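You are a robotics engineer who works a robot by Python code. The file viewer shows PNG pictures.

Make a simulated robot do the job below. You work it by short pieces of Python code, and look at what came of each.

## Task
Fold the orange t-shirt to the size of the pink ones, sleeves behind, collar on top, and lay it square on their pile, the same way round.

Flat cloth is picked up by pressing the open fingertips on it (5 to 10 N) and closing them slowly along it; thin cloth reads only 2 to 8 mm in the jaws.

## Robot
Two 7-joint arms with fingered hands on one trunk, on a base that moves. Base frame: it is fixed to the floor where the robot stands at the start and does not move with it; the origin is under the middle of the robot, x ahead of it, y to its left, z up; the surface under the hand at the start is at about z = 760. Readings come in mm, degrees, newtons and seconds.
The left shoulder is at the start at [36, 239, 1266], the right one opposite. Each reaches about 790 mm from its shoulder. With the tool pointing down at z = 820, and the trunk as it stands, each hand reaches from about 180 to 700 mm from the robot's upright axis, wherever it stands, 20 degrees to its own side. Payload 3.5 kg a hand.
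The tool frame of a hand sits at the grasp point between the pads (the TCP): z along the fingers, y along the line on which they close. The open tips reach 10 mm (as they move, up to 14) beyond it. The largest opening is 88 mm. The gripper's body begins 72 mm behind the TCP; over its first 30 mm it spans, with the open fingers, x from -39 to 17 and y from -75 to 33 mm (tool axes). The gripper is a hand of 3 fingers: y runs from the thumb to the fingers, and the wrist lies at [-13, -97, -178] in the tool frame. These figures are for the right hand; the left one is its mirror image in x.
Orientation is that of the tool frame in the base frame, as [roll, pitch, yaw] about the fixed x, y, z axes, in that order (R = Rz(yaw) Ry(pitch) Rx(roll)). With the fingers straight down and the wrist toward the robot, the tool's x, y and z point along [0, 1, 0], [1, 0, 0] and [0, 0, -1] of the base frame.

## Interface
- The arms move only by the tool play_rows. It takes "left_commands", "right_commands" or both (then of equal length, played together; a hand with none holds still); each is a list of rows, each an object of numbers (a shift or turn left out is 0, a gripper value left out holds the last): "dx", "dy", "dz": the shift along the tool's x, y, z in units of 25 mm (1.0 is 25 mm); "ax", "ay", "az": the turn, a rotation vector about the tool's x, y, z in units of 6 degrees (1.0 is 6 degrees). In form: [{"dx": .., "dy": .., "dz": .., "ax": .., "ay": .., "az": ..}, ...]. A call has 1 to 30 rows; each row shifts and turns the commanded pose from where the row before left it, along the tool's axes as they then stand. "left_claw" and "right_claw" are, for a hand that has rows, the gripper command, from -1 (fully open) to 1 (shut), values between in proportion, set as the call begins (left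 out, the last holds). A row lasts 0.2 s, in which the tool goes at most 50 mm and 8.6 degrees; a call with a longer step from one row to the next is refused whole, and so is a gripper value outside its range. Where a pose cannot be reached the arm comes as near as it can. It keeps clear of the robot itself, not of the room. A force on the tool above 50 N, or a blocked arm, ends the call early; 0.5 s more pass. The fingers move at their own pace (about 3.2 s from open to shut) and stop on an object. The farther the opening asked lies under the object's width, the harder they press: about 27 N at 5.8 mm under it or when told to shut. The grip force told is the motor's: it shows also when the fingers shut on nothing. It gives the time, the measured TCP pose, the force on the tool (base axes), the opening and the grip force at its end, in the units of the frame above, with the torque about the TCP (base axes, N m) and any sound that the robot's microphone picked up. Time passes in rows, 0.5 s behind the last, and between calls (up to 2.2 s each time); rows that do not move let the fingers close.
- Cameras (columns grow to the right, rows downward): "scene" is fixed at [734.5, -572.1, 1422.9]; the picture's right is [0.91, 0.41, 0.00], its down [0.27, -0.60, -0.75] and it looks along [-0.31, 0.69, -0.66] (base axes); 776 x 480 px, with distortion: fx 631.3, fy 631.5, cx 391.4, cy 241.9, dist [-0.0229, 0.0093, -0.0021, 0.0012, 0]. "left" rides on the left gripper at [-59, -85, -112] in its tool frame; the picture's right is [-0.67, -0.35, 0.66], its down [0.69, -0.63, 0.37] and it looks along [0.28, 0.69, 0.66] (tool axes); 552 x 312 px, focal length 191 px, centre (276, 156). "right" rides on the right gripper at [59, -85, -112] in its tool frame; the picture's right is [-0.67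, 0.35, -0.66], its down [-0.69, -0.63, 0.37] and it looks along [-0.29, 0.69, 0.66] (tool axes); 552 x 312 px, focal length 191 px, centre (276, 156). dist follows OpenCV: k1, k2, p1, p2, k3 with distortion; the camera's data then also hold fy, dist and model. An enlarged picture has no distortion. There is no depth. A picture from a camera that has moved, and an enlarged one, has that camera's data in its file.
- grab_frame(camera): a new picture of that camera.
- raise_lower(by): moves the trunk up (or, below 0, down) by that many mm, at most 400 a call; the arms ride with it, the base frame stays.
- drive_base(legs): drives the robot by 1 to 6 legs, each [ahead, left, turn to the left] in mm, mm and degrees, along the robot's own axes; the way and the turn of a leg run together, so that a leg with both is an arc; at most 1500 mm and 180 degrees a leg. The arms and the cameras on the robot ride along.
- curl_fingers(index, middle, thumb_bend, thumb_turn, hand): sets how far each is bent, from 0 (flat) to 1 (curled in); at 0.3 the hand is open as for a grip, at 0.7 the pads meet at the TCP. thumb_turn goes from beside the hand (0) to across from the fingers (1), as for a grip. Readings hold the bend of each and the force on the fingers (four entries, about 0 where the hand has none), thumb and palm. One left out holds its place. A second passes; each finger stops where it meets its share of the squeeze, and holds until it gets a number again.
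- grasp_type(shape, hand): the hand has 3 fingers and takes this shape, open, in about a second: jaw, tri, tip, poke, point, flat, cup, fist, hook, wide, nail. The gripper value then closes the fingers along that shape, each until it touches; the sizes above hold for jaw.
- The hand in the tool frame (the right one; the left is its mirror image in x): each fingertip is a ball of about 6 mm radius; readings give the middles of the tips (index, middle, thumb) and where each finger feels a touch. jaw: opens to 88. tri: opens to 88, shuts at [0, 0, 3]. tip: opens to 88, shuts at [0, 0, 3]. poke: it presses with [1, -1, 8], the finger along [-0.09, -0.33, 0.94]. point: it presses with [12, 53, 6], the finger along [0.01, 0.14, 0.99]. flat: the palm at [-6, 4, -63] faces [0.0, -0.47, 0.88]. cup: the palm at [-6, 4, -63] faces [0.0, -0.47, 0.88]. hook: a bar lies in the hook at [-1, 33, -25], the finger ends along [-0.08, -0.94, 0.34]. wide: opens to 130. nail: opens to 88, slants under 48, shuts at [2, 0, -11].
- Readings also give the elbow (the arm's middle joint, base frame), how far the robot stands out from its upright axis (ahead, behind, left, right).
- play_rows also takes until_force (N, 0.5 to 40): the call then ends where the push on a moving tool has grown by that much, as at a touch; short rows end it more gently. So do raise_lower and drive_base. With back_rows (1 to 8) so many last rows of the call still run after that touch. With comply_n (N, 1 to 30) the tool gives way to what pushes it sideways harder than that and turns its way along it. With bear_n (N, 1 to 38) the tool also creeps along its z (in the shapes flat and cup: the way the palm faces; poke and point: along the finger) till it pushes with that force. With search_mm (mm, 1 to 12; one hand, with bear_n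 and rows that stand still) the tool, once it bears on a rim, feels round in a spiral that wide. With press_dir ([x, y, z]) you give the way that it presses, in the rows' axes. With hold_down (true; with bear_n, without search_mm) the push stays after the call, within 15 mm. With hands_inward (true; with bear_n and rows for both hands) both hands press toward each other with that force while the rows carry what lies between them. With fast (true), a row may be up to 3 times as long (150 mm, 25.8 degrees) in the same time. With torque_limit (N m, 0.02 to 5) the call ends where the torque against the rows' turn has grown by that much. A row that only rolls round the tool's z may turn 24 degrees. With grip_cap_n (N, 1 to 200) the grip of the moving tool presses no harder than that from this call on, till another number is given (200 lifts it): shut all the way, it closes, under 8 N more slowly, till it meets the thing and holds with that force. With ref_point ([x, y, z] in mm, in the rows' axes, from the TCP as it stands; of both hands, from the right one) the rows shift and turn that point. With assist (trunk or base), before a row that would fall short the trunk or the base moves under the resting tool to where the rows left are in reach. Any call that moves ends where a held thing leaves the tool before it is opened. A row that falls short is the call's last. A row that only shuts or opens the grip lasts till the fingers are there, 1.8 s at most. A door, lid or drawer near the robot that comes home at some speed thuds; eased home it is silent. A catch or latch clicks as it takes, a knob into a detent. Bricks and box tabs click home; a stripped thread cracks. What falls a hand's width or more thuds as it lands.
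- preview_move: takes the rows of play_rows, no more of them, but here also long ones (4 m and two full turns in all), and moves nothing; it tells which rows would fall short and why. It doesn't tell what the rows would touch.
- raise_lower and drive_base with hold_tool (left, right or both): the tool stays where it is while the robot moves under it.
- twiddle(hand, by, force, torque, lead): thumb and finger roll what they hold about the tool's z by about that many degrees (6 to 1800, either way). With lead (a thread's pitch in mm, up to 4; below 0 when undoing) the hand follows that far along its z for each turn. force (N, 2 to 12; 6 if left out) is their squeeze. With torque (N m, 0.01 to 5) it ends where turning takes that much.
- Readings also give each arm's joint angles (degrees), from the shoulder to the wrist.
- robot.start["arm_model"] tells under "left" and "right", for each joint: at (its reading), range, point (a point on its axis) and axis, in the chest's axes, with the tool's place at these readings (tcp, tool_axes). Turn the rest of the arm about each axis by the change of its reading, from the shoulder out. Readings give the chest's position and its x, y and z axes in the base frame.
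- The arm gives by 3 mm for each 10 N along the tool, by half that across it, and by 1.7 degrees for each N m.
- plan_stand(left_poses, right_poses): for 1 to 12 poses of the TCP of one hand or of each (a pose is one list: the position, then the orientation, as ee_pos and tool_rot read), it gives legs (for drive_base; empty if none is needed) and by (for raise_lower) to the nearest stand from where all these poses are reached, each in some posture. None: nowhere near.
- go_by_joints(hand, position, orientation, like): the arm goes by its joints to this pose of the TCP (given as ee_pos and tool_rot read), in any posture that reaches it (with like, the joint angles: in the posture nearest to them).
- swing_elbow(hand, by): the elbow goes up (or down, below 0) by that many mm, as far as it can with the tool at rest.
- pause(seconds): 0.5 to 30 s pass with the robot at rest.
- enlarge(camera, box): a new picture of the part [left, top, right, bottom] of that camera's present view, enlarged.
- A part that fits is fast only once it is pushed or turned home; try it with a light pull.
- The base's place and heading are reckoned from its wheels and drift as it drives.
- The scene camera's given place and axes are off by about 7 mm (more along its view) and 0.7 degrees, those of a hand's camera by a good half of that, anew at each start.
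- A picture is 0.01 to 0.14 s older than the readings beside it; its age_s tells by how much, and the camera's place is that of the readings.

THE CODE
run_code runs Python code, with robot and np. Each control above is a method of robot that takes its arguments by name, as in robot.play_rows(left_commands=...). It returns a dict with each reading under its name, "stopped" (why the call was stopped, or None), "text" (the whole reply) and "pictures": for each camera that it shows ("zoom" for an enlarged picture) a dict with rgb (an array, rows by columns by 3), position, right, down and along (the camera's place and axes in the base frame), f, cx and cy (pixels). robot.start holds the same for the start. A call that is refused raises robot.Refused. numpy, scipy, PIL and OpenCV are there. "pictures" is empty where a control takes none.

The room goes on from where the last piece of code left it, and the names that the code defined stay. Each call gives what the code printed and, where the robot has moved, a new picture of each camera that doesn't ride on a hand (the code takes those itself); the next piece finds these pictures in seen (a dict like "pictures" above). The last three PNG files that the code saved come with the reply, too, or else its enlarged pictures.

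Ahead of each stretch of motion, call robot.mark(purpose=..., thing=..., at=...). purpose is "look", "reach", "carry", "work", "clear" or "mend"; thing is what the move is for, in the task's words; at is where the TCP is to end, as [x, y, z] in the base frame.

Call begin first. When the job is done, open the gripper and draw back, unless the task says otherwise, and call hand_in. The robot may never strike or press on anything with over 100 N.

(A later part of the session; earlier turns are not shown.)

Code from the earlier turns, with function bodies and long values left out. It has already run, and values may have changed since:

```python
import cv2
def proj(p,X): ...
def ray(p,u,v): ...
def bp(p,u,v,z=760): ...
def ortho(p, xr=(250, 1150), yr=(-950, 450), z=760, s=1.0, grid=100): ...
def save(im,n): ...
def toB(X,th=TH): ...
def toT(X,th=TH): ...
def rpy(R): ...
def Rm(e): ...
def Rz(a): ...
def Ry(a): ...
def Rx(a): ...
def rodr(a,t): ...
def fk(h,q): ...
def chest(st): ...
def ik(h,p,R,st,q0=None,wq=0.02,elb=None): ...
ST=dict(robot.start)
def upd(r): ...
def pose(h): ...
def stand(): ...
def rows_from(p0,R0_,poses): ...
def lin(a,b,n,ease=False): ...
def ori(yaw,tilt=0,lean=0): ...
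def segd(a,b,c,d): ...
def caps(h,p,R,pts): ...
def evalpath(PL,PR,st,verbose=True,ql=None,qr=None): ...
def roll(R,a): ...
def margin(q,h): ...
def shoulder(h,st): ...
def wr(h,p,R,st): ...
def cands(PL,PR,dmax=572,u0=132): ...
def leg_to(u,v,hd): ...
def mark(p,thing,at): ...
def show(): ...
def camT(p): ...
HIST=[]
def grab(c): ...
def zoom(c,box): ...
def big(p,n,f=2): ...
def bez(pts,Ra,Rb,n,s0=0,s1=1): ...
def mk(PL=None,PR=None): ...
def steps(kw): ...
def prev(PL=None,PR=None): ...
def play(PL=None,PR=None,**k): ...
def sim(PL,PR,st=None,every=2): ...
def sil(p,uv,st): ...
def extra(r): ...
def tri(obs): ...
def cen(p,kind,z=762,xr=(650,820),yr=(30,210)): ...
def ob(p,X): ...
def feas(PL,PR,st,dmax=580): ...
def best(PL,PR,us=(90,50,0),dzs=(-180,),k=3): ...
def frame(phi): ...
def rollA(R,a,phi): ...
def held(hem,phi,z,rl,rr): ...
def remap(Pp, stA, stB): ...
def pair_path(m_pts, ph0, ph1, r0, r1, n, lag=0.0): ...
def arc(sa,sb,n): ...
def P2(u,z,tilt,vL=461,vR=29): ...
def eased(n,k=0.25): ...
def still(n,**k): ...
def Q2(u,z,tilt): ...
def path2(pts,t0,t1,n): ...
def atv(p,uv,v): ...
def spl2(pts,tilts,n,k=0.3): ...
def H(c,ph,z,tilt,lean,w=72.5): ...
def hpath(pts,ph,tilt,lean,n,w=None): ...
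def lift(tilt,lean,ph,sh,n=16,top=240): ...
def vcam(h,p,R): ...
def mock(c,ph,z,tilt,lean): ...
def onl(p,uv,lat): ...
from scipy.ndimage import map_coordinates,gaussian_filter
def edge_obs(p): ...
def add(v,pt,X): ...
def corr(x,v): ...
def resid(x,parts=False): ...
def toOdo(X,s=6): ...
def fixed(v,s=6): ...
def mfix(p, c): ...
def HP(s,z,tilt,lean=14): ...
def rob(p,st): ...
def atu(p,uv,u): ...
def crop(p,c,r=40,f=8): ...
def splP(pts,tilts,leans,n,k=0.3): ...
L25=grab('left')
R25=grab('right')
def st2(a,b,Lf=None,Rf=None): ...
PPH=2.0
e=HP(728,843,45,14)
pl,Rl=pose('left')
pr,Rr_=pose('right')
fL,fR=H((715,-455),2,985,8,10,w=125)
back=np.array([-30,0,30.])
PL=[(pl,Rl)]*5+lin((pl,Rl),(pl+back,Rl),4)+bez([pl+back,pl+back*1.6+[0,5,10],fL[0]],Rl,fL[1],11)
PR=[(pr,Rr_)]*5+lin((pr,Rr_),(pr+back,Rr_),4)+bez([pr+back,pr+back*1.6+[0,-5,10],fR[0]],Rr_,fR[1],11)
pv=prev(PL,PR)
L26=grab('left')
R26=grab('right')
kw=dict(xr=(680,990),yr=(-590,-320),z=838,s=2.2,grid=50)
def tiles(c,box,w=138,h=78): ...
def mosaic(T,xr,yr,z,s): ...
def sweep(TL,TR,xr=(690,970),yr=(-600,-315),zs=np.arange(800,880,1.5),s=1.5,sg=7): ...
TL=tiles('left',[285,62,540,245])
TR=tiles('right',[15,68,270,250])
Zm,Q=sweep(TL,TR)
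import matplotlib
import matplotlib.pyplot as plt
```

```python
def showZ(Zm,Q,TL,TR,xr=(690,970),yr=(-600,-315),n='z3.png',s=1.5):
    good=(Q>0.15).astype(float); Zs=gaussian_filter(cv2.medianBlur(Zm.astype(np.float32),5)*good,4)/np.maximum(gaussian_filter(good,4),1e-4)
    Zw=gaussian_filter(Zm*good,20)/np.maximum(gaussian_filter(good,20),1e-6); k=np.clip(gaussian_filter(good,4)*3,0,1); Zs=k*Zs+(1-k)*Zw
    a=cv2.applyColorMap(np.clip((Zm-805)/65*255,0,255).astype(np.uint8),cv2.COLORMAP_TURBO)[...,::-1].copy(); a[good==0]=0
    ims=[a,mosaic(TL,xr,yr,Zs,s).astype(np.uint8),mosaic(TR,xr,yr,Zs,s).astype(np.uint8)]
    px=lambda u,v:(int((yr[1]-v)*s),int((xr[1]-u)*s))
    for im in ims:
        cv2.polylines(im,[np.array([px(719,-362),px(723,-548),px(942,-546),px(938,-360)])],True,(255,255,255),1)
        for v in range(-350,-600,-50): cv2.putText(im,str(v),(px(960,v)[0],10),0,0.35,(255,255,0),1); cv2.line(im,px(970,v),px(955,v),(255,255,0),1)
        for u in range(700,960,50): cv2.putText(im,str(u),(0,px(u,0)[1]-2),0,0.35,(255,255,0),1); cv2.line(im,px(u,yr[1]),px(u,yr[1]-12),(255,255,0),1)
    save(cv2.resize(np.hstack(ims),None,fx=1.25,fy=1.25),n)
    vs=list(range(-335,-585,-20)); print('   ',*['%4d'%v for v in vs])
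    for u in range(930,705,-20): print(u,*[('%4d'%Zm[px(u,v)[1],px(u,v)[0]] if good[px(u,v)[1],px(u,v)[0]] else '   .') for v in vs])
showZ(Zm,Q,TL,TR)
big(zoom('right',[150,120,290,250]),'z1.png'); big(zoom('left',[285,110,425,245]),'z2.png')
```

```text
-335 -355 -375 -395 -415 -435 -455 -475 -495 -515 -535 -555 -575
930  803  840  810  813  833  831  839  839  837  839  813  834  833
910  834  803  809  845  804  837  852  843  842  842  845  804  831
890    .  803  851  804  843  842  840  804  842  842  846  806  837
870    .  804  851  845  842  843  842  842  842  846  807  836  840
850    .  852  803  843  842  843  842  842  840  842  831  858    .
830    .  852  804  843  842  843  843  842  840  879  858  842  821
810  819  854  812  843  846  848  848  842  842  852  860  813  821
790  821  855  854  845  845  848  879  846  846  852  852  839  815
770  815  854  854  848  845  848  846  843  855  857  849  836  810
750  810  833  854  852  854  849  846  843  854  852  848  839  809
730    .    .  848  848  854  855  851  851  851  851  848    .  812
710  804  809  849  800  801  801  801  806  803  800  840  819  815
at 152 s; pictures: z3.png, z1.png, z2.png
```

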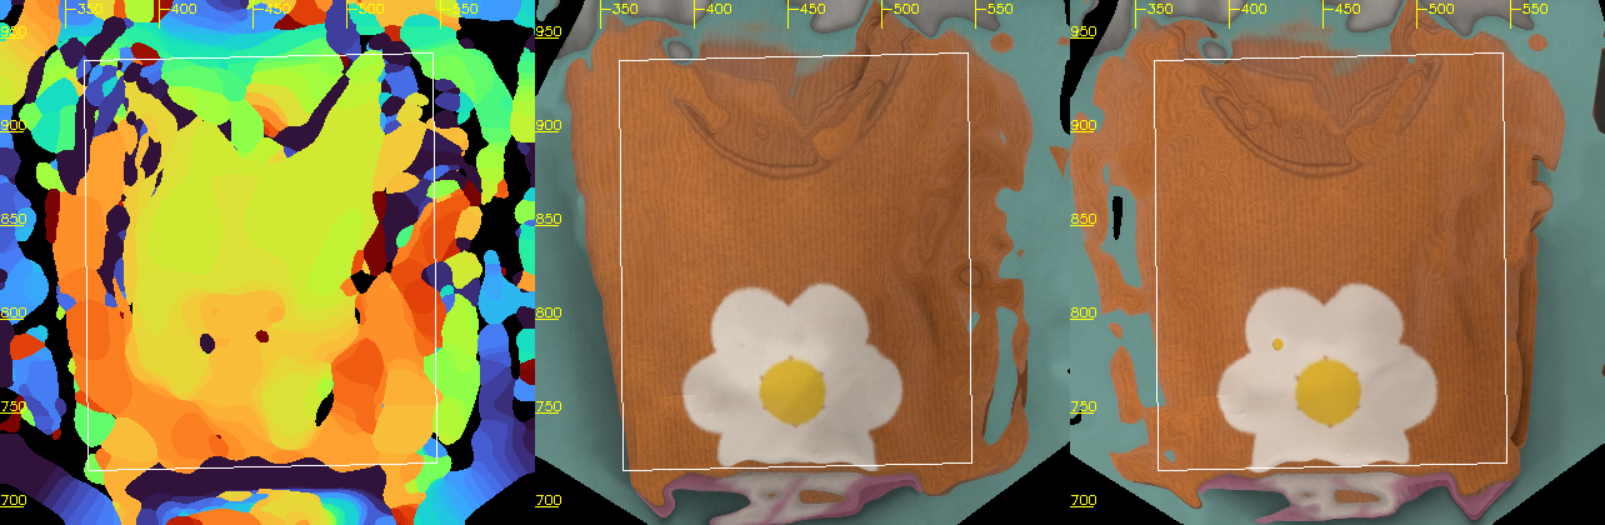

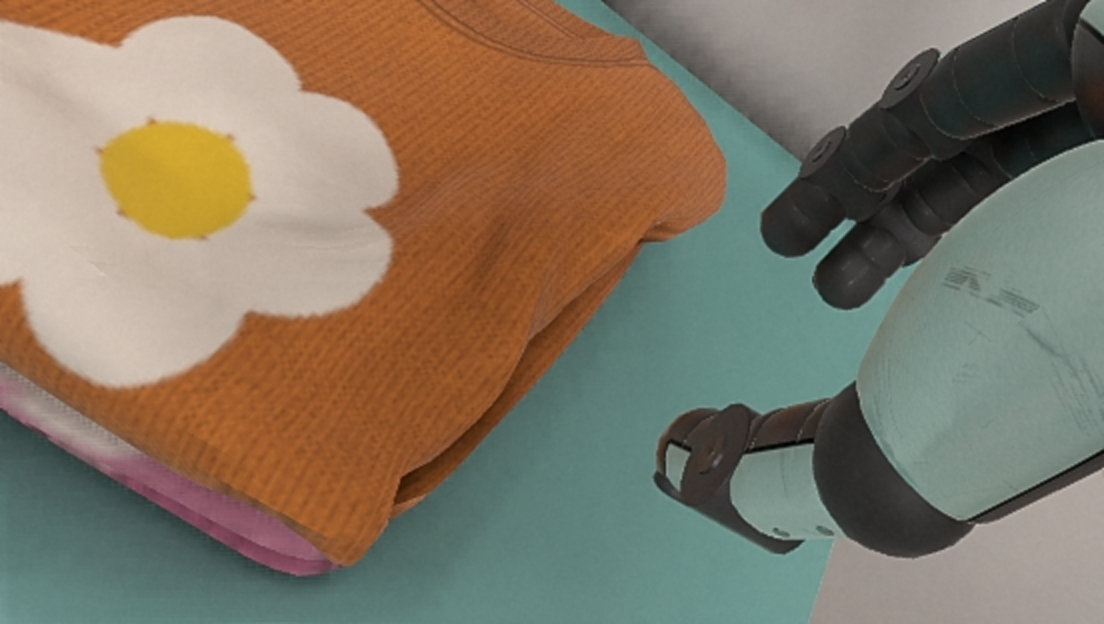

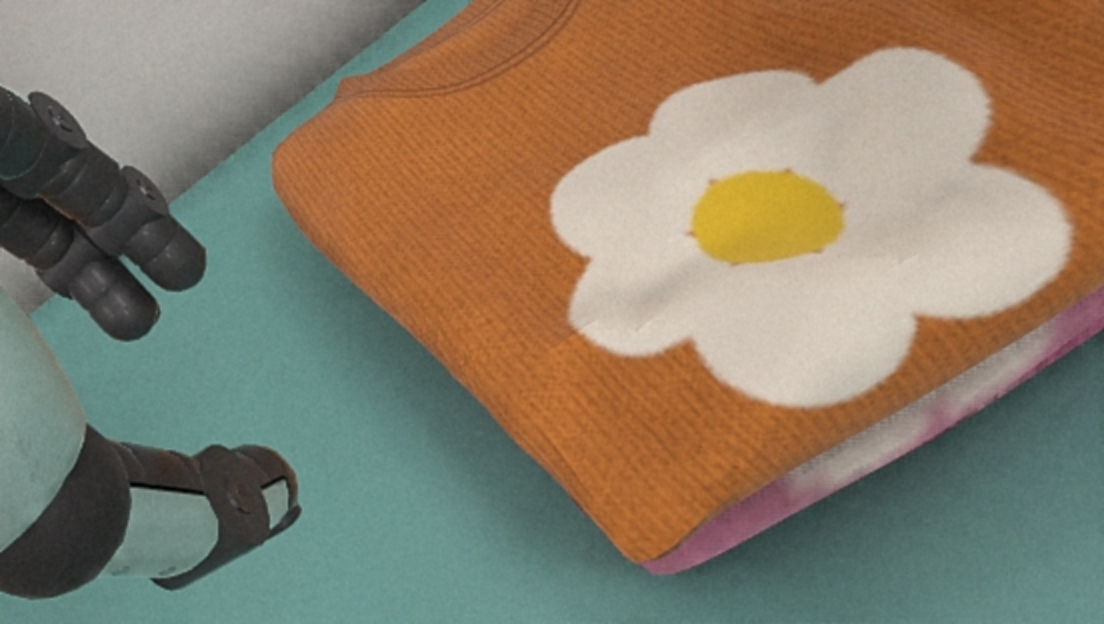

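```python
Lf,Rf=mfix(L26,'l'),mfix(R26,'r')
for p in(Lf,Rf):
    print([np.round(bp(p,*uv,761.5)[:2]).tolist() for k,uv in edge_obs(p) if k in(1,2)])
print(ST['trunk travel left (down, up)'])
def side(h,al,be,pitch=0,yaw=0):
    sg=1 if h=='left' else -1
    y=np.array([0,-sg*np.cos(np.radians(al)),np.sin(np.radians(al))]); z0=np.array([0,-sg*np.sin(np.radians(al)),-np.cos(np.radians(al))])
    z=np.sin(np.radians(be))*np.array([1.,0,0])+np.cos(np.radians(be))*z0
    return Rz(sg*yaw)@Ry(-pitch)@np.array([np.cross(y,z),y,z]).T
def parts(h,p,R):
    sx=1 if h=='right' else -1
    return dict(cam=p+R@[59*sx,-85,-112],camback=p+R@[68*sx,-105,-132],wrist=p+R@[-13*sx,-97,-178],thumbroot=p+R@[0,-60,-65])
cur=stand()
def G2(u,z,vL,vR,al,be,pitch=0): return (np.array([u,vL,z],float),side('left',al,be,pitch)),(np.array([u,vR,z],float),side('right',al,be,pitch))
for ub,dz in [(145,-300),(155,-300),(155,-260),(155,-330)]:
  for be in (45,52,58):
    st_=(ub,cur[1],cur[2],dz)
    K=[G2(800,900,-320,-580,15,30),G2(888,840,-352,-543,18,be),G2(888,852,-374,-506,18,be),G2(835,960,-382,-510,30,be-10,10),G2(750,1005,-390,-505,45,be-15,25),G2(888,856,-380,-512,35,be)]
    r=robot.preview_move(**mk(remap([k[0] for k in K],st_,cur),remap([k[1] for k in K],st_,cur)))
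    print(ub,dz,be,' | '.join(l[:100] for l in r['text'].split('\n') if 'fingertips' not in l))
for k in K: print({n:np.round(v) for n,v in parts('left',*k[0]).items()})
print(evalpath([k[0] for k in K],[k[1] for k in K],(155,cur[1],cur[2],-300),True,ST['left_joint angles'],ST['right_joint angles']))
```

```text
[[1062.0, -689.0], [1062.0, -653.0], [1056.0, -296.0], [1054.0, -261.0], [1052.0, -155.0], [1045.0, 122.0], [1044.0, 156.0], [1044.0, 190.0], [1044.0, 225.0], [842.0, -713.0], [877.0, -713.0], [911.0, -712.0], [945.0, -711.0], [980.0, -710.0], [1014.0, -709.0]]
[[1052.0, -225.0], [1052.0, -190.0], [1049.0, -156.0], [1048.0, -121.0], [1047.0, -87.0], [1047.0, -52.0], [737.0, -715.0], [772.0, -714.0], [807.0, -714.0], [842.0, -712.0]]
[-198.0, 257.0]
145 -300 45 every row is in reach
145 -300 52 every row is in reach
145 -300 58 every row is in reach
155 -300 45 every row is in reach
155 -300 52 every row is in reach
155 -300 58 every row is in reach
155 -260 45 every row is in reach
155 -260 52 every row is in reach
155 -260 58 every row is in reach
155 -330 45 every row is in reach
155 -330 52 every row is in reach
155 -330 58 every row is in reach
{'cam': array([ 693., -220.,  943.]), 'camback': array([ 675., -198.,  950.]), 'wrist': array([ 722., -185., 1030.]), 'thumbroot': array([ 768., -247.,  939.])}
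{'cam': array([ 762., -268.,  823.]), 'camback': array([ 740., -248.,  819.]), 'wrist': array([ 744., -227.,  910.]), 'thumbroot': array([ 833., -284.,  854.])}
{'cam': array([ 762., -290.,  835.]), 'camback': array([ 740., -270.,  831.]), 'wrist': array([ 744., -249.,  922.]), 'thumbroot': array([ 833., -306.,  866.])}
{'cam': array([ 717., -293.,  923.]), 'camback': array([ 697., -272.,  916.]), 'wrist': array([ 702., -234., 1001.]), 'thumbroot': array([ 786., -308.,  959.])}
{'cam': array([ 655., -300.,  927.]), 'camback': array([ 640., -280.,  911.]), 'wrist': array([ 636., -223.,  985.]), 'thumbroot': array([ 714., -314.,  978.])}
{'cam': array([ 762., -305.,  815.]), 'camback': array([ 740., -287.,  806.]), 'wrist': array([ 744., -240.,  887.]), 'thumbroot': array([ 833., -311.,  850.])}
L [  68   19    2   62   94 -100  -43] 0.1 elb [ 479 -150  881] | R [  66   24    4   61   99 -104  -45] 0.1 elb [ 475 -724  883] gap 214
L [ 63  10   3  50  78 -56 -91] 0.0 elb [ 467 -189  845] | R [ 61  13   7  51  82 -62 -92] 0.0 elb [ 465 -680  841] gap 137
L [ 65   8   2  49  76 -55 -88] 0.0 elb [ 470 -199  852] | R [ 63  11   5  51  78 -59 -89] 0.0 elb [ 469 -663  847] gap 78
L [ 63  11   3  70  82 -64 -68] 0.0 elb [ 467 -182  845] | R [ 61  15   6  71  87 -68 -69] 0.0 elb [ 465 -688  842] gap 88
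L [ 51   7   6  92  91 -62 -71] 0.0 elb [ 432 -185  786] | R [ 50  11  10  93  98 -67 -71] 0.0 elb [ 430 -685  785] gap 75
L [ 63   6   9  47  89 -50 -98] 0.0 elb [ 463 -207  838] | R [ 61   9  11  49  92 -55 -97] 0.0 elb [ 462 -662  833] gap 92
[ 0.1 75.  47. ]
at 152 s; pictures: scene
```

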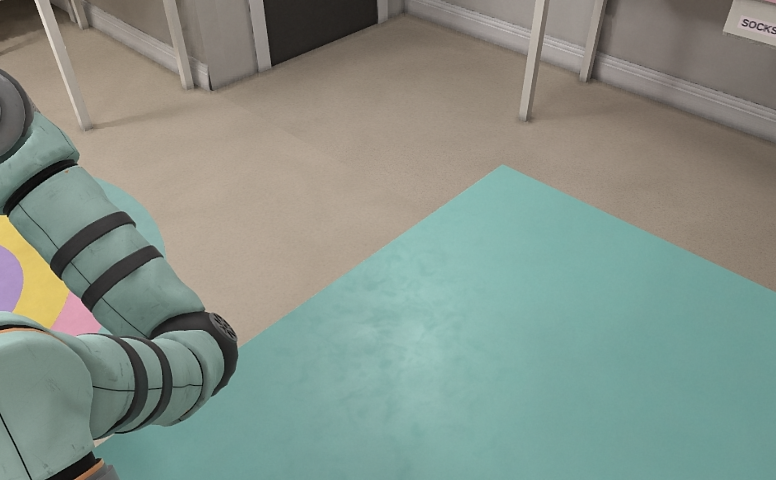

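```python
import inspect
pl=grab('left'); pr=grab('right')
big(pl,'l.png'); big(pr,'r.png')
print(stand(), pose('left')[0], pose('right')[0])
```

```text
(np.float64(144.9303220387732), np.float64(-423.2932455801031), 0.09999999999999787, -141.69999999999982) [ 710.6 -330.5  983.8] [ 719.2 -580.4  984.6]
at 152 s; pictures: l.png, r.png
```

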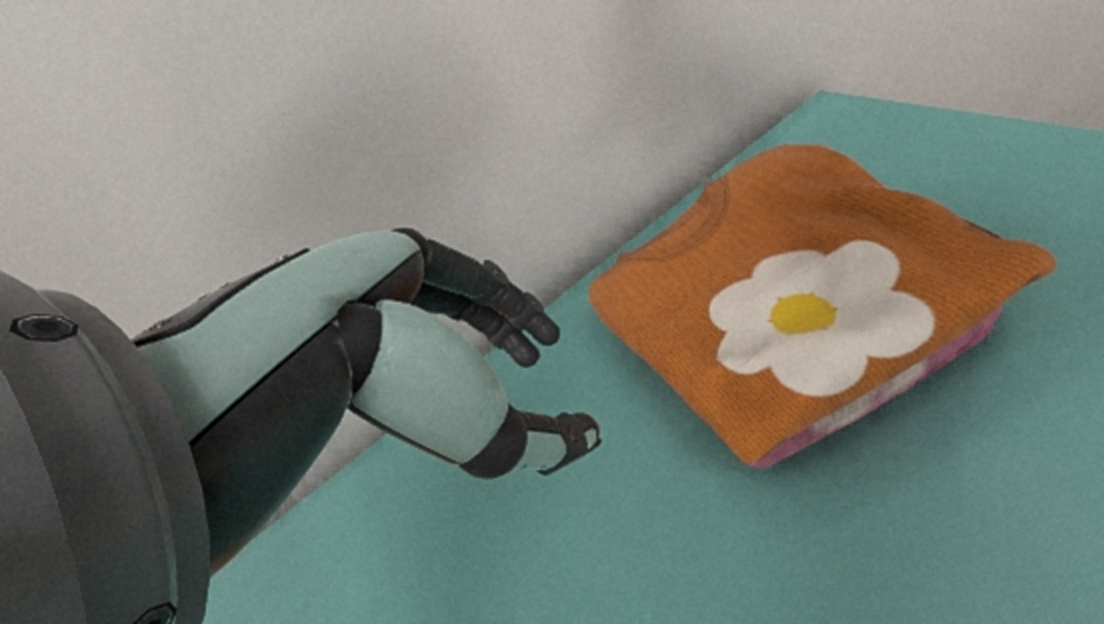

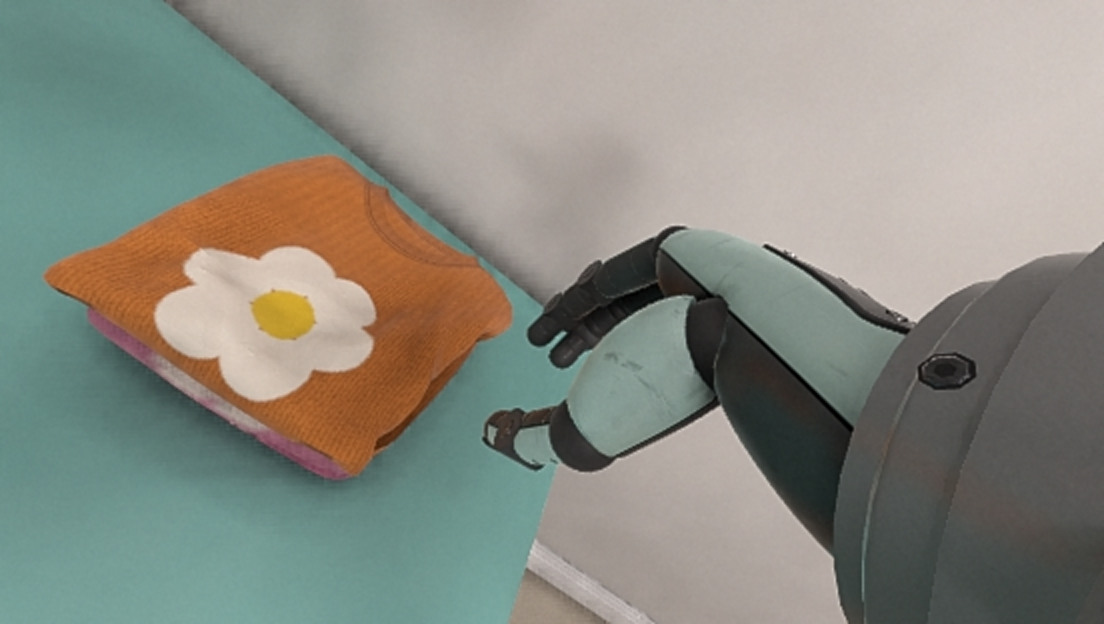

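```python
zl=zoom('left',(280,50,552,250)); zr=zoom('right',(10,60,280,260))
save(zl['rgb'],'zl.png'); save(zr['rgb'],'zr.png')
a=ortho(mfix(zl,'l'),(660,1000),(-620,-290),840,2.0,50); b=ortho(mfix(zr,'r'),(660,1000),(-620,-290),840,2.0,50)
save(np.hstack([a,b]),'o.png')
print(zl['rgb'].shape, ST['left_joint angles'], ST['right_joint angles'])
print([k for k in ST.keys()])
```

```text
(312, 552, 3) [55.2, 18.9, -15.2, 112.2, 63.5, -130.0, 88.8] [52.4, 32.6, -12.6, 112.6, 71.1, -117.2, 79.1]
['stopped', 'text', 'time_s', 'left_ee_pos', 'left_tool_rot', 'left_contact_force', 'left_moment', 'left_gripper_width', 'left_grip_force', 'left_shape', 'left_bend', 'left_finger forces', 'left_fingertips', 'left_joint angles', 'left_elbow', 'right_ee_pos', 'right_tool_rot', 'right_contact_force', 'right_moment', 'right_gripper_width', 'right_grip_force', 'right_shape', 'right_bend', 'right_finger forces', 'right_fingertips', 'right_joint angles', 'right_elbow', 'trunk travel left (down, up)', 'robot x, y, heading', 'stands out', 'chest position', 'chest axes', 'pictures', 'arm_model', "left joints allow a turn about the tool's z of", "right joints allow a turn about the tool's z of", 'the trunk leant on something, up to 16 N', 'the trunk leant on something, up to 23 N', 'stops so far', 'the trunk leant on something, up to 18 N', 'left_mean force', 'right_mean force']
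at 152 s; pictures: zl.png, zr.png, o.png
```

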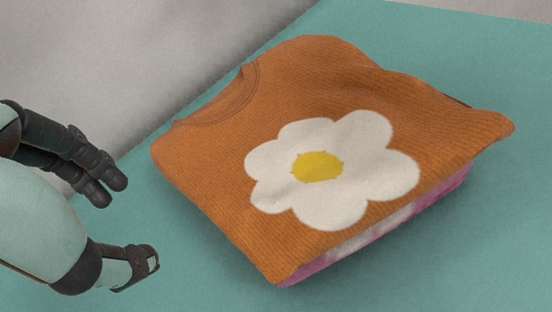

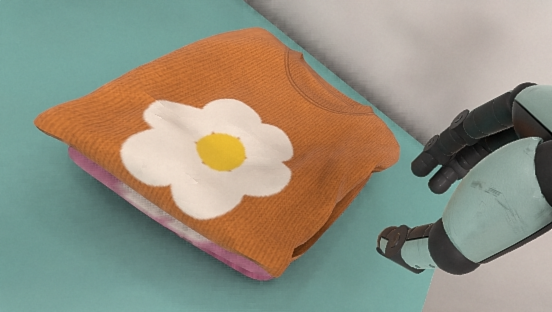

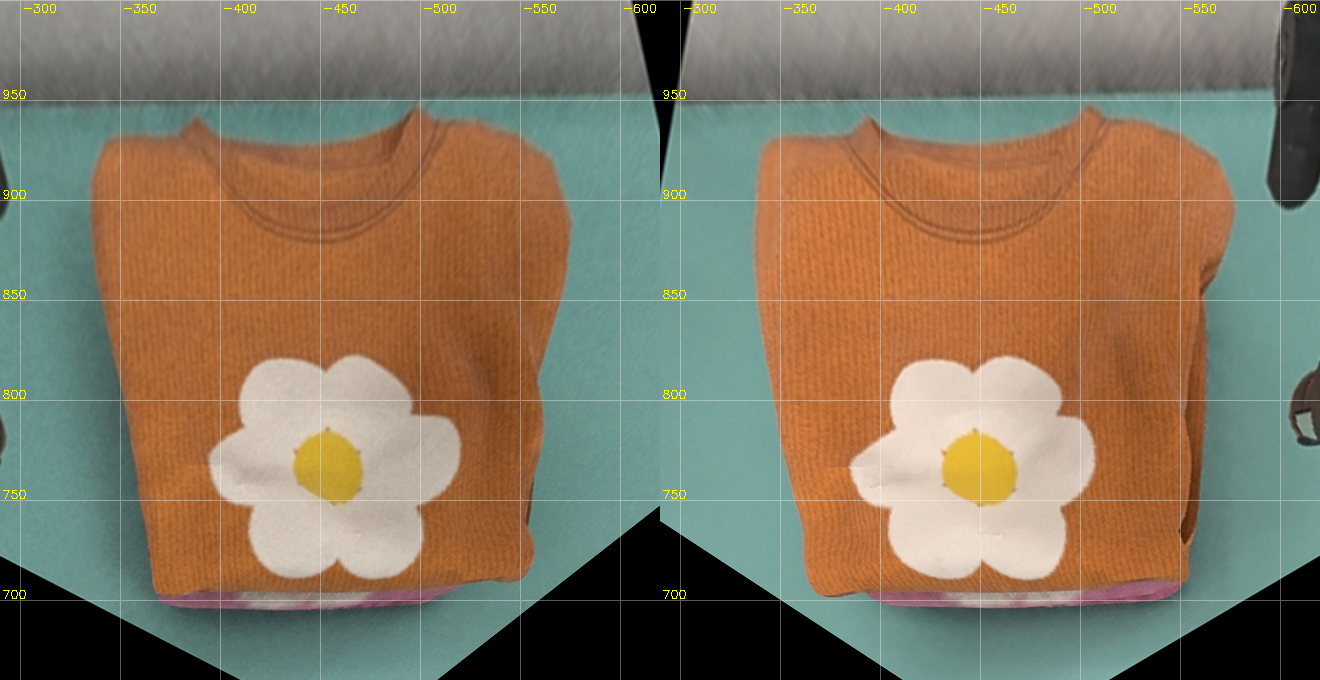

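```python
import time,shutil
print(len(HIST)); 
from itertools import groupby
for t,g in groupby(enumerate(HIST),key=lambda x:x[1][0]): print(t,[(i,h[1]) for i,h in g])
```

```text
124
3.3 [(0, 'left'), (1, 'right'), (2, 'leftz'), (3, 'rightz')]
10.7 [(4, 'left'), (5, 'right'), (6, 'scene'), (7, 'scenez'), (8, 'rightz')]
15.1 [(9, 'left'), (10, 'right'), (11, 'scene'), (12, 'leftz')]
18.7 [(13, 'left'), (14, 'right')]
25.4 [(15, 'left'), (16, 'right'), (17, 'leftz'), (18, 'rightz'), (19, 'rightz'), (20, 'scenez'), (21, 'scenez')]
28.1 [(22, 'left'), (23, 'right'), (24, 'rightz')]
34.7 [(25, 'left'), (26, 'right')]
52.1 [(27, 'left'), (28, 'right'), (29, 'leftz'), (30, 'rightz'), (31, 'scenez')]
54.1 [(32, 'left'), (33, 'leftz'), (34, 'right')]
57.1 [(35, 'left'), (36, 'right'), (37, 'scenez')]
62.2 [(38, 'scene'), (39, 'left'), (40, 'right'), (41, 'scenez')]
68.2 [(42, 'scene'), (43, 'left'), (44, 'right')]
75.6 [(45, 'leftz'), (46, 'rightz'), (47, 'scenez')]
78.2 [(48, 'scene'), (49, 'left'), (50, 'right'), (51, 'scenez')]
81.4 [(52, 'scene'), (53, 'left'), (54, 'scenez'), (55, 'scenez')]
85.5 [(56, 'scene'), (57, 'scenez'), (58, 'scenez')]
91.3 [(59, 'scene'), (60, 'scenez'), (61, 'left')]
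96.3 [(62, 'scene'), (63, 'left'), (64, 'right'), (65, 'scenez')]
104.2 [(66, 'scene'), (67, 'left'), (68, 'right')]
108.7 [(69, 'left'), (70, 'right')]
112.7 [(71, 'left'), (72, 'right'), (73, 'scenez'), (74, 'scene'), (75, 'left'), (76, 'right'), (77, 'scenez')]
117.6 [(78, 'scene'), (79, 'left'), (80, 'right'), (81, 'scenez')]
122.6 [(82, 'scene'), (83, 'left'), (84, 'right'), (85, 'scenez')]
125.9 [(86, 'scene'), (87, 'left'), (88, 'right'), (89, 'rightz'), (90, 'leftz')]
129.6 [(91, 'scene')]
132.5 [(92, 'left'), (93, 'right'), (94, 'scene')]
140.0 [(95, 'left'), (96, 'right'), (97, 'leftz'), (98, 'rightz'), (99, 'leftz')]
143.2 [(100, 'left'), (101, 'right')]
145.4 [(102, 'left'), (103, 'right')]
151.9 [(104, 'left'), (105, 'right'), (106, 'leftz'), (107, 'leftz'), (108, 'leftz'), (109, 'leftz'), (110, 'leftz'), (111, 'leftz'), (112, 'rightz'), (113, 'rightz'), (114, 'rightz'), (115, 'rightz'), (116, 'rightz'), (117, 'rightz'), (118, 'rightz'), (119, 'leftz'), (120, 'left'), (121, 'right'), (122, 'leftz'), (123, 'rightz')]
at 152 s; pictures: none, as the robot has not moved
```

```python
def mont(ids,name,cols=2,w=700):
    ims=[]
    for i in ids:
        im=HIST[i][2]['rgb']; im=cv2.resize(im,(w,int(w*0.6)),interpolation=cv2.INTER_CUBIC).copy()
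        cv2.putText(im,'%d %s t=%.0f'%(i,HIST[i][1],HIST[i][0]),(5,18),0,0.6,(255,255,0),2); ims.append(im)
    while len(ims)%cols: ims.append(np.zeros_like(ims[0]))
    save(np.vstack([np.hstack(ims[k:k+cols]) for k in range(0,len(ims),cols)]),name)
mont([7,20,31,37,41,47],'m1.png'); mont([51,55,58,65,73,85],'m2.png'); mont([91,94,95,96,100,101],'m3.png')
```

```text
at 152 s; pictures: m1.png, m2.png, m3.png
```

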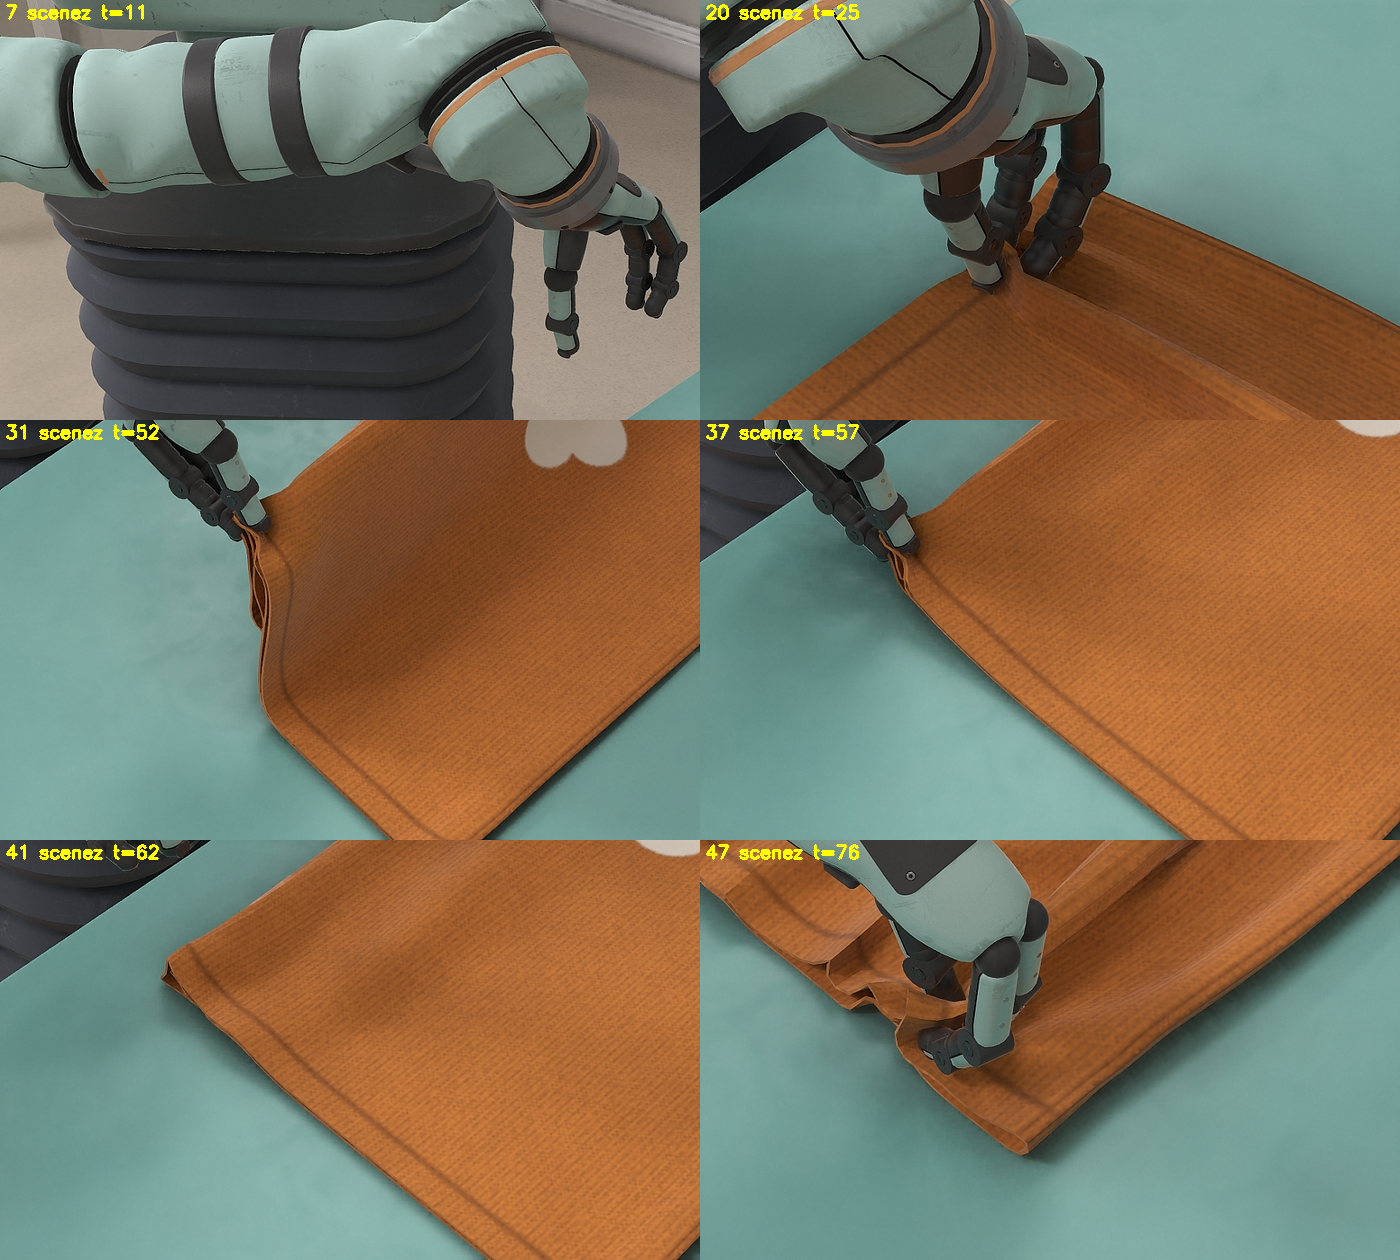

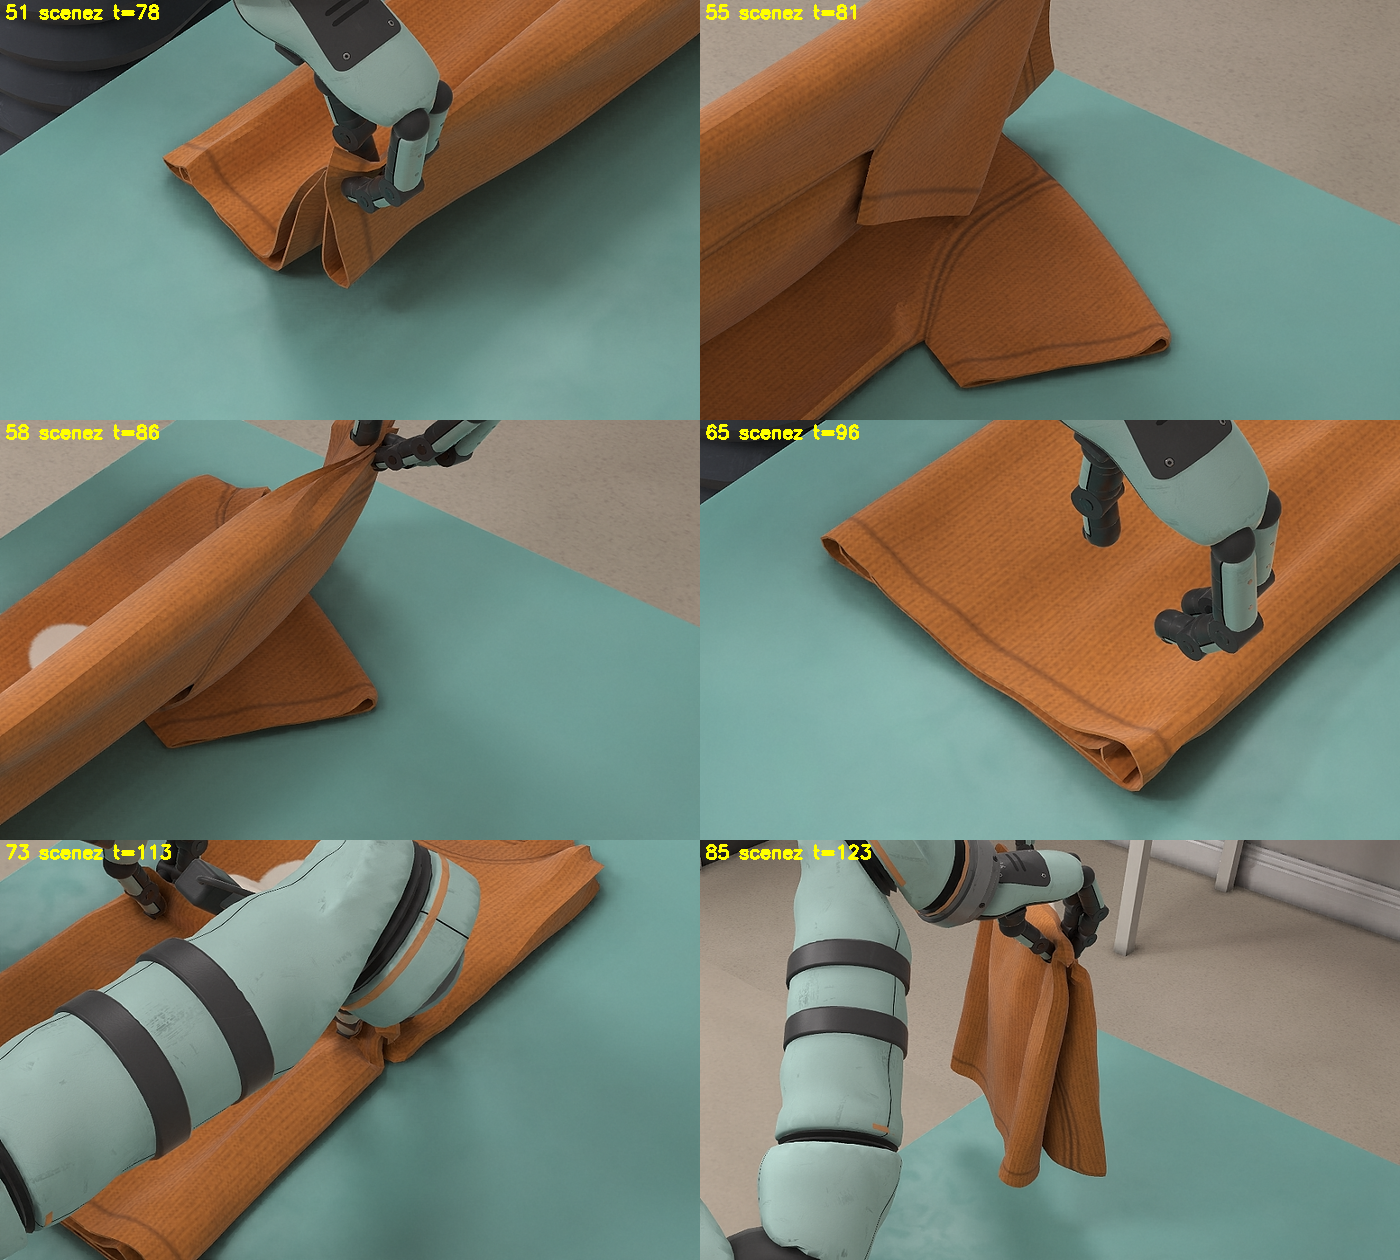

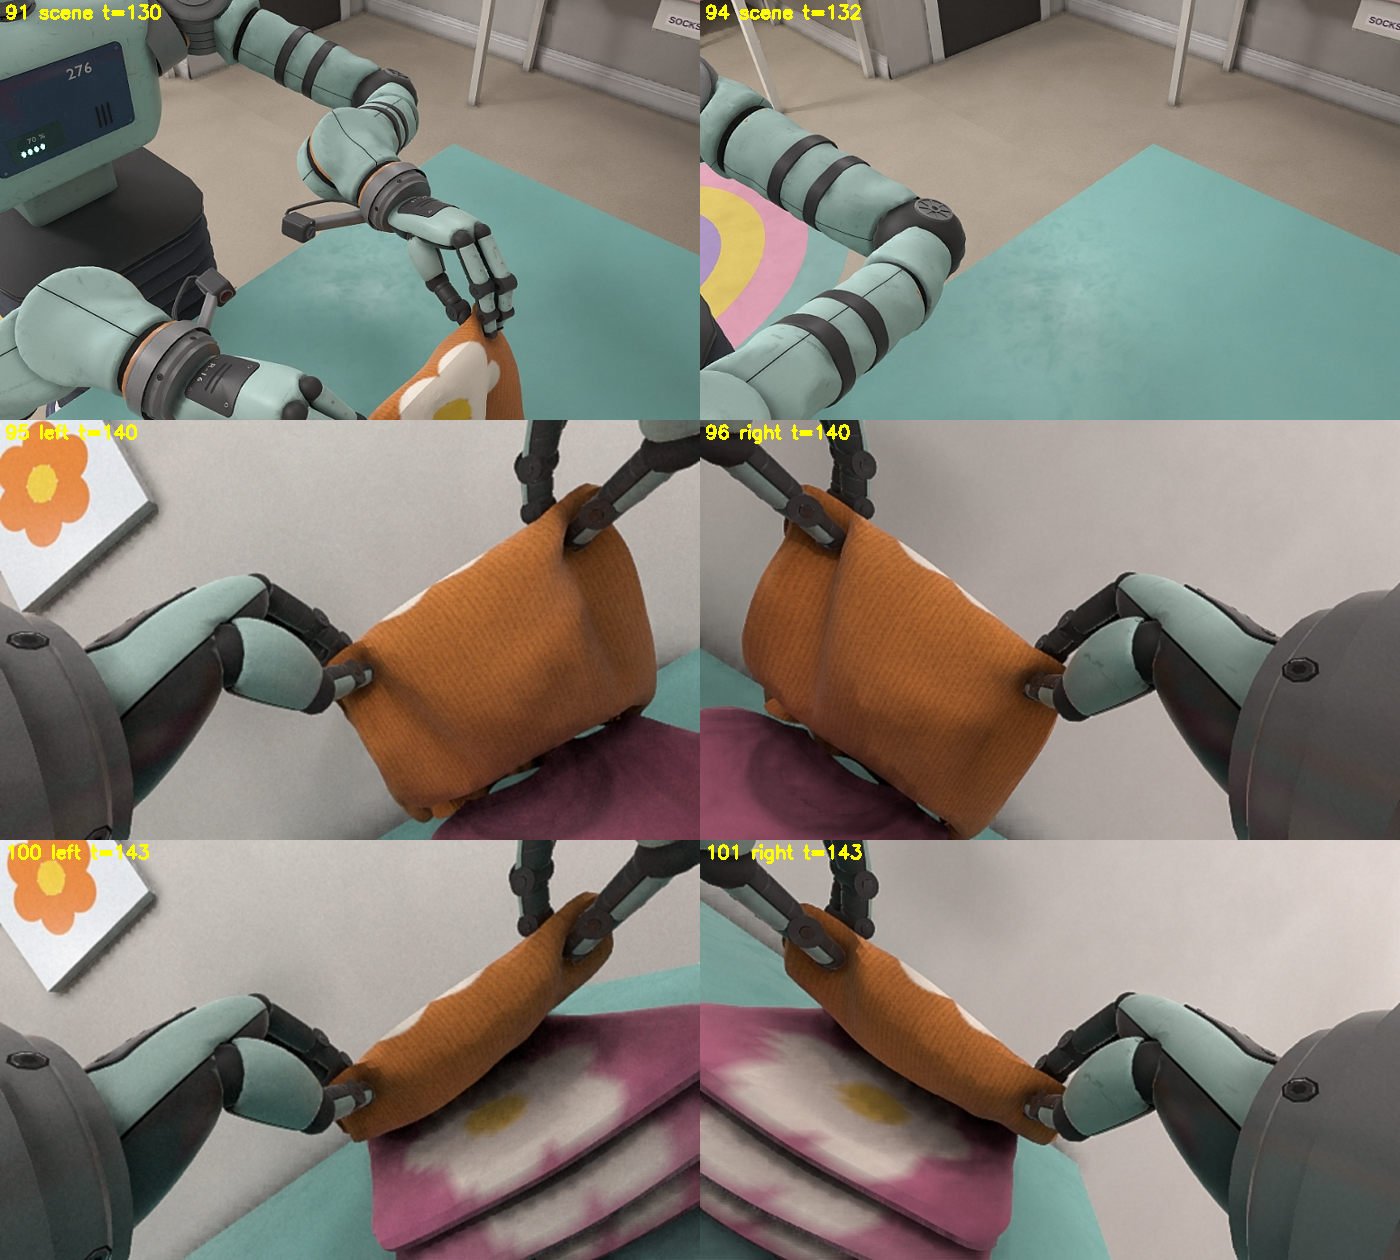

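```python
p0=camT(robot.start['pictures']['scene'])
a=ortho(mfix(p0,'s'),(300,1000),(-500,400),764,1.0,50)
b=ortho(mfix(HIST[66][2],'s'),(300,1000),(-500,400),775,1.0,50)
save(a,'a.png'); save(b,'b.png')
z1=zoom('right',(150,100,270,250)); z2=zoom('left',(285,120,400,245)); z3=zoom('left',(380,60,540,160))
save(np.hstack([cv2.resize(z['rgb'],None,fx=1.3,fy=1.3) for z in (z1,z2)]),'c.png')
```

```text
at 152 s; pictures: a.png, b.png, c.png
```

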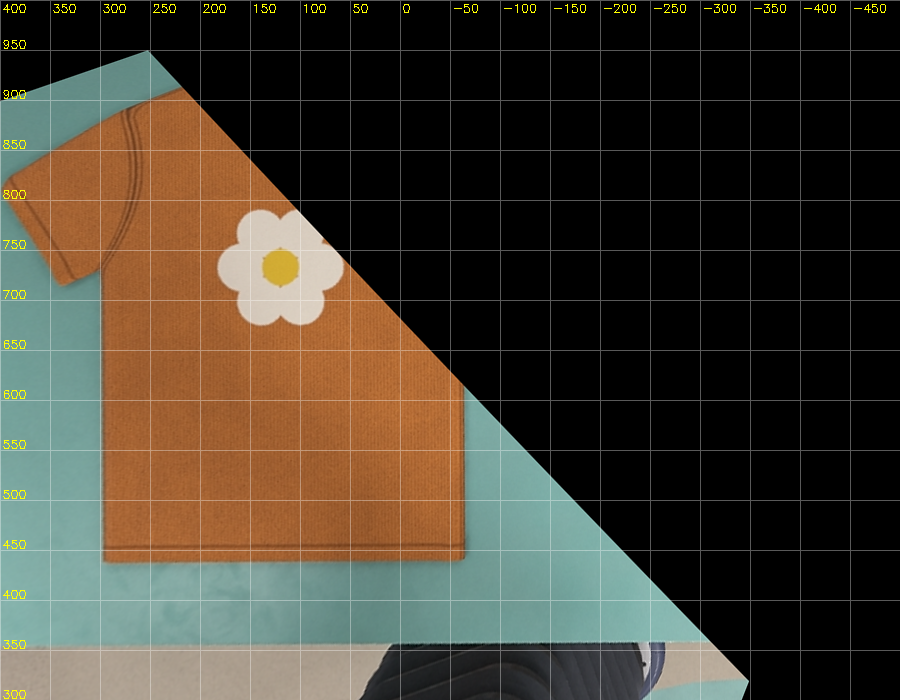

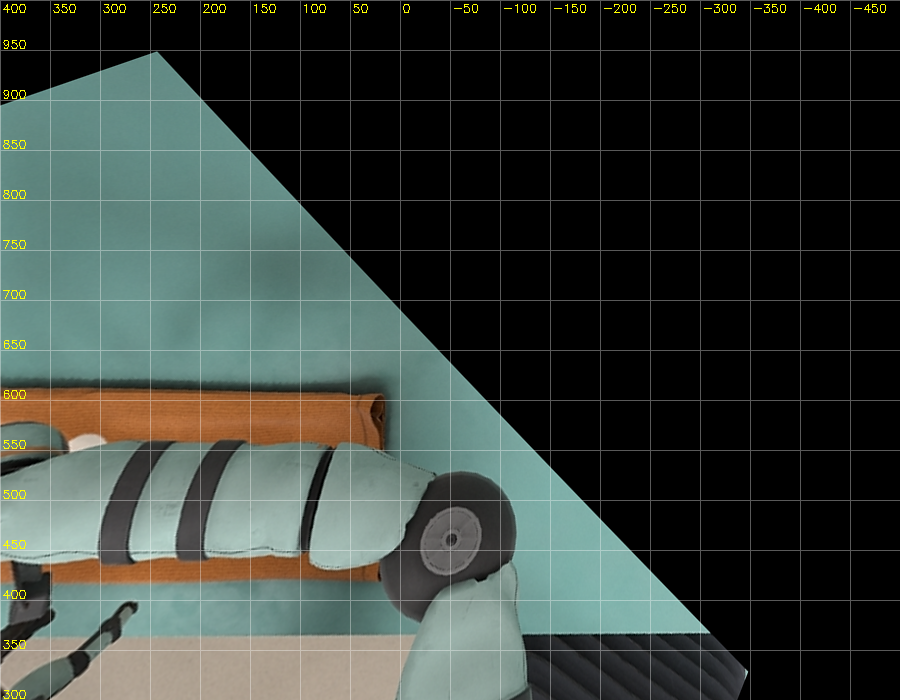

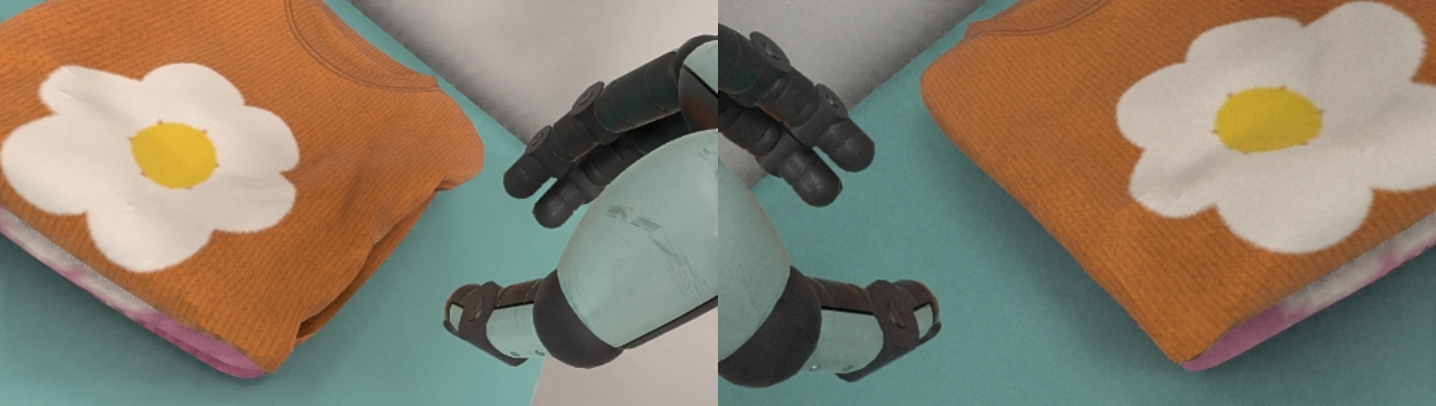

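```python
TLs=tiles('left',(285,62,540,245)); TRs=tiles('right',(15,68,270,248))
Zm,Q=sweep(TLs,TRs)
showZ(Zm,Q,TLs,TRs)
save(np.zeros((10,10,3),np.uint8),'x.png')
```

```text
-335 -355 -375 -395 -415 -435 -455 -475 -495 -515 -535 -555 -575
930  803  843  824  800  833  831  839  839  837  839    .  834  833
910  834  803  809  845  804  837  852  843  842  842  845    .  831
890    .  803  851  804  843  842  840  804  842  842  846  800  836
870    .  804  851  845  842  843  842  842  842  842  801  803  840
850    .  852  803  843  842  843  842  842  840  842  831  858    .
830    .  852  804  843  842  843  843  842  840  879  858  842  818
810  819  855  812  843  846  848  848  842  842  852  860  813  821
790  819  855  854  845  845  849  879  848  846  855  852  839  813
770  813    .  854  846  845  848  845  845  854  857  849  836  812
750  804  833  854  852  854  849  845  843  854  852  848  839  807
730  804    .  848  848  854  843  854  851  851  851  848    .  816
710  804  809  849  800  801  801  801  806  804  800  840  825  821
at 152 s; pictures: z3.png, x.png
```

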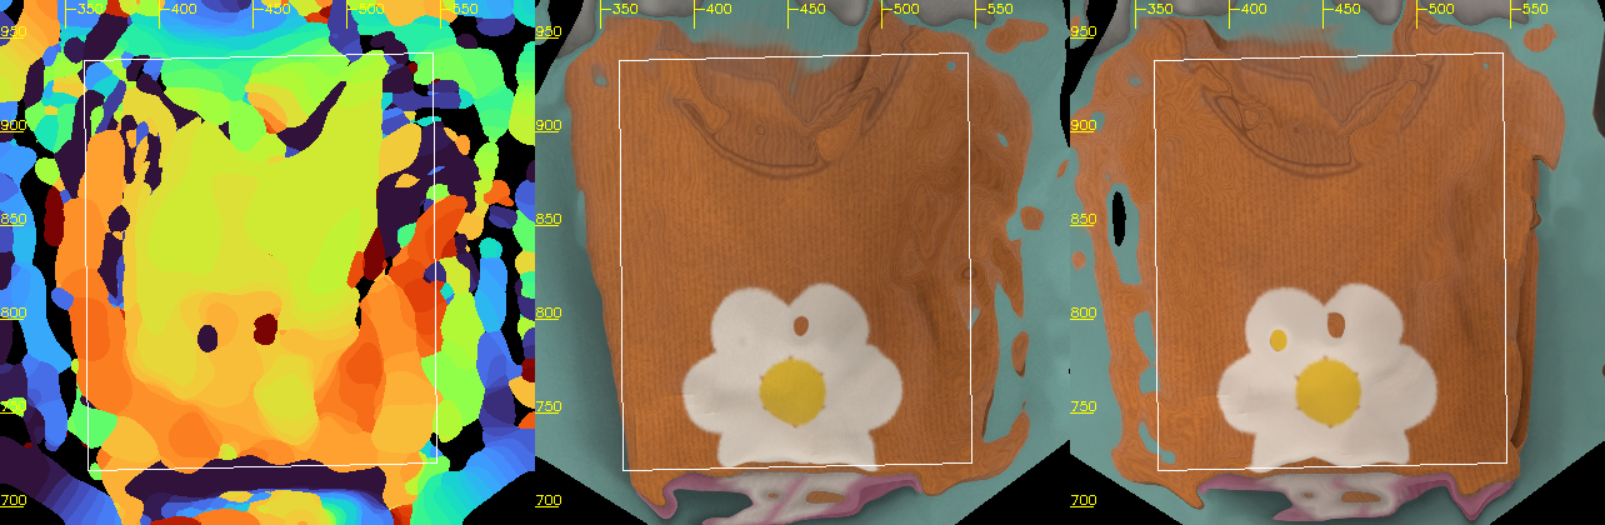

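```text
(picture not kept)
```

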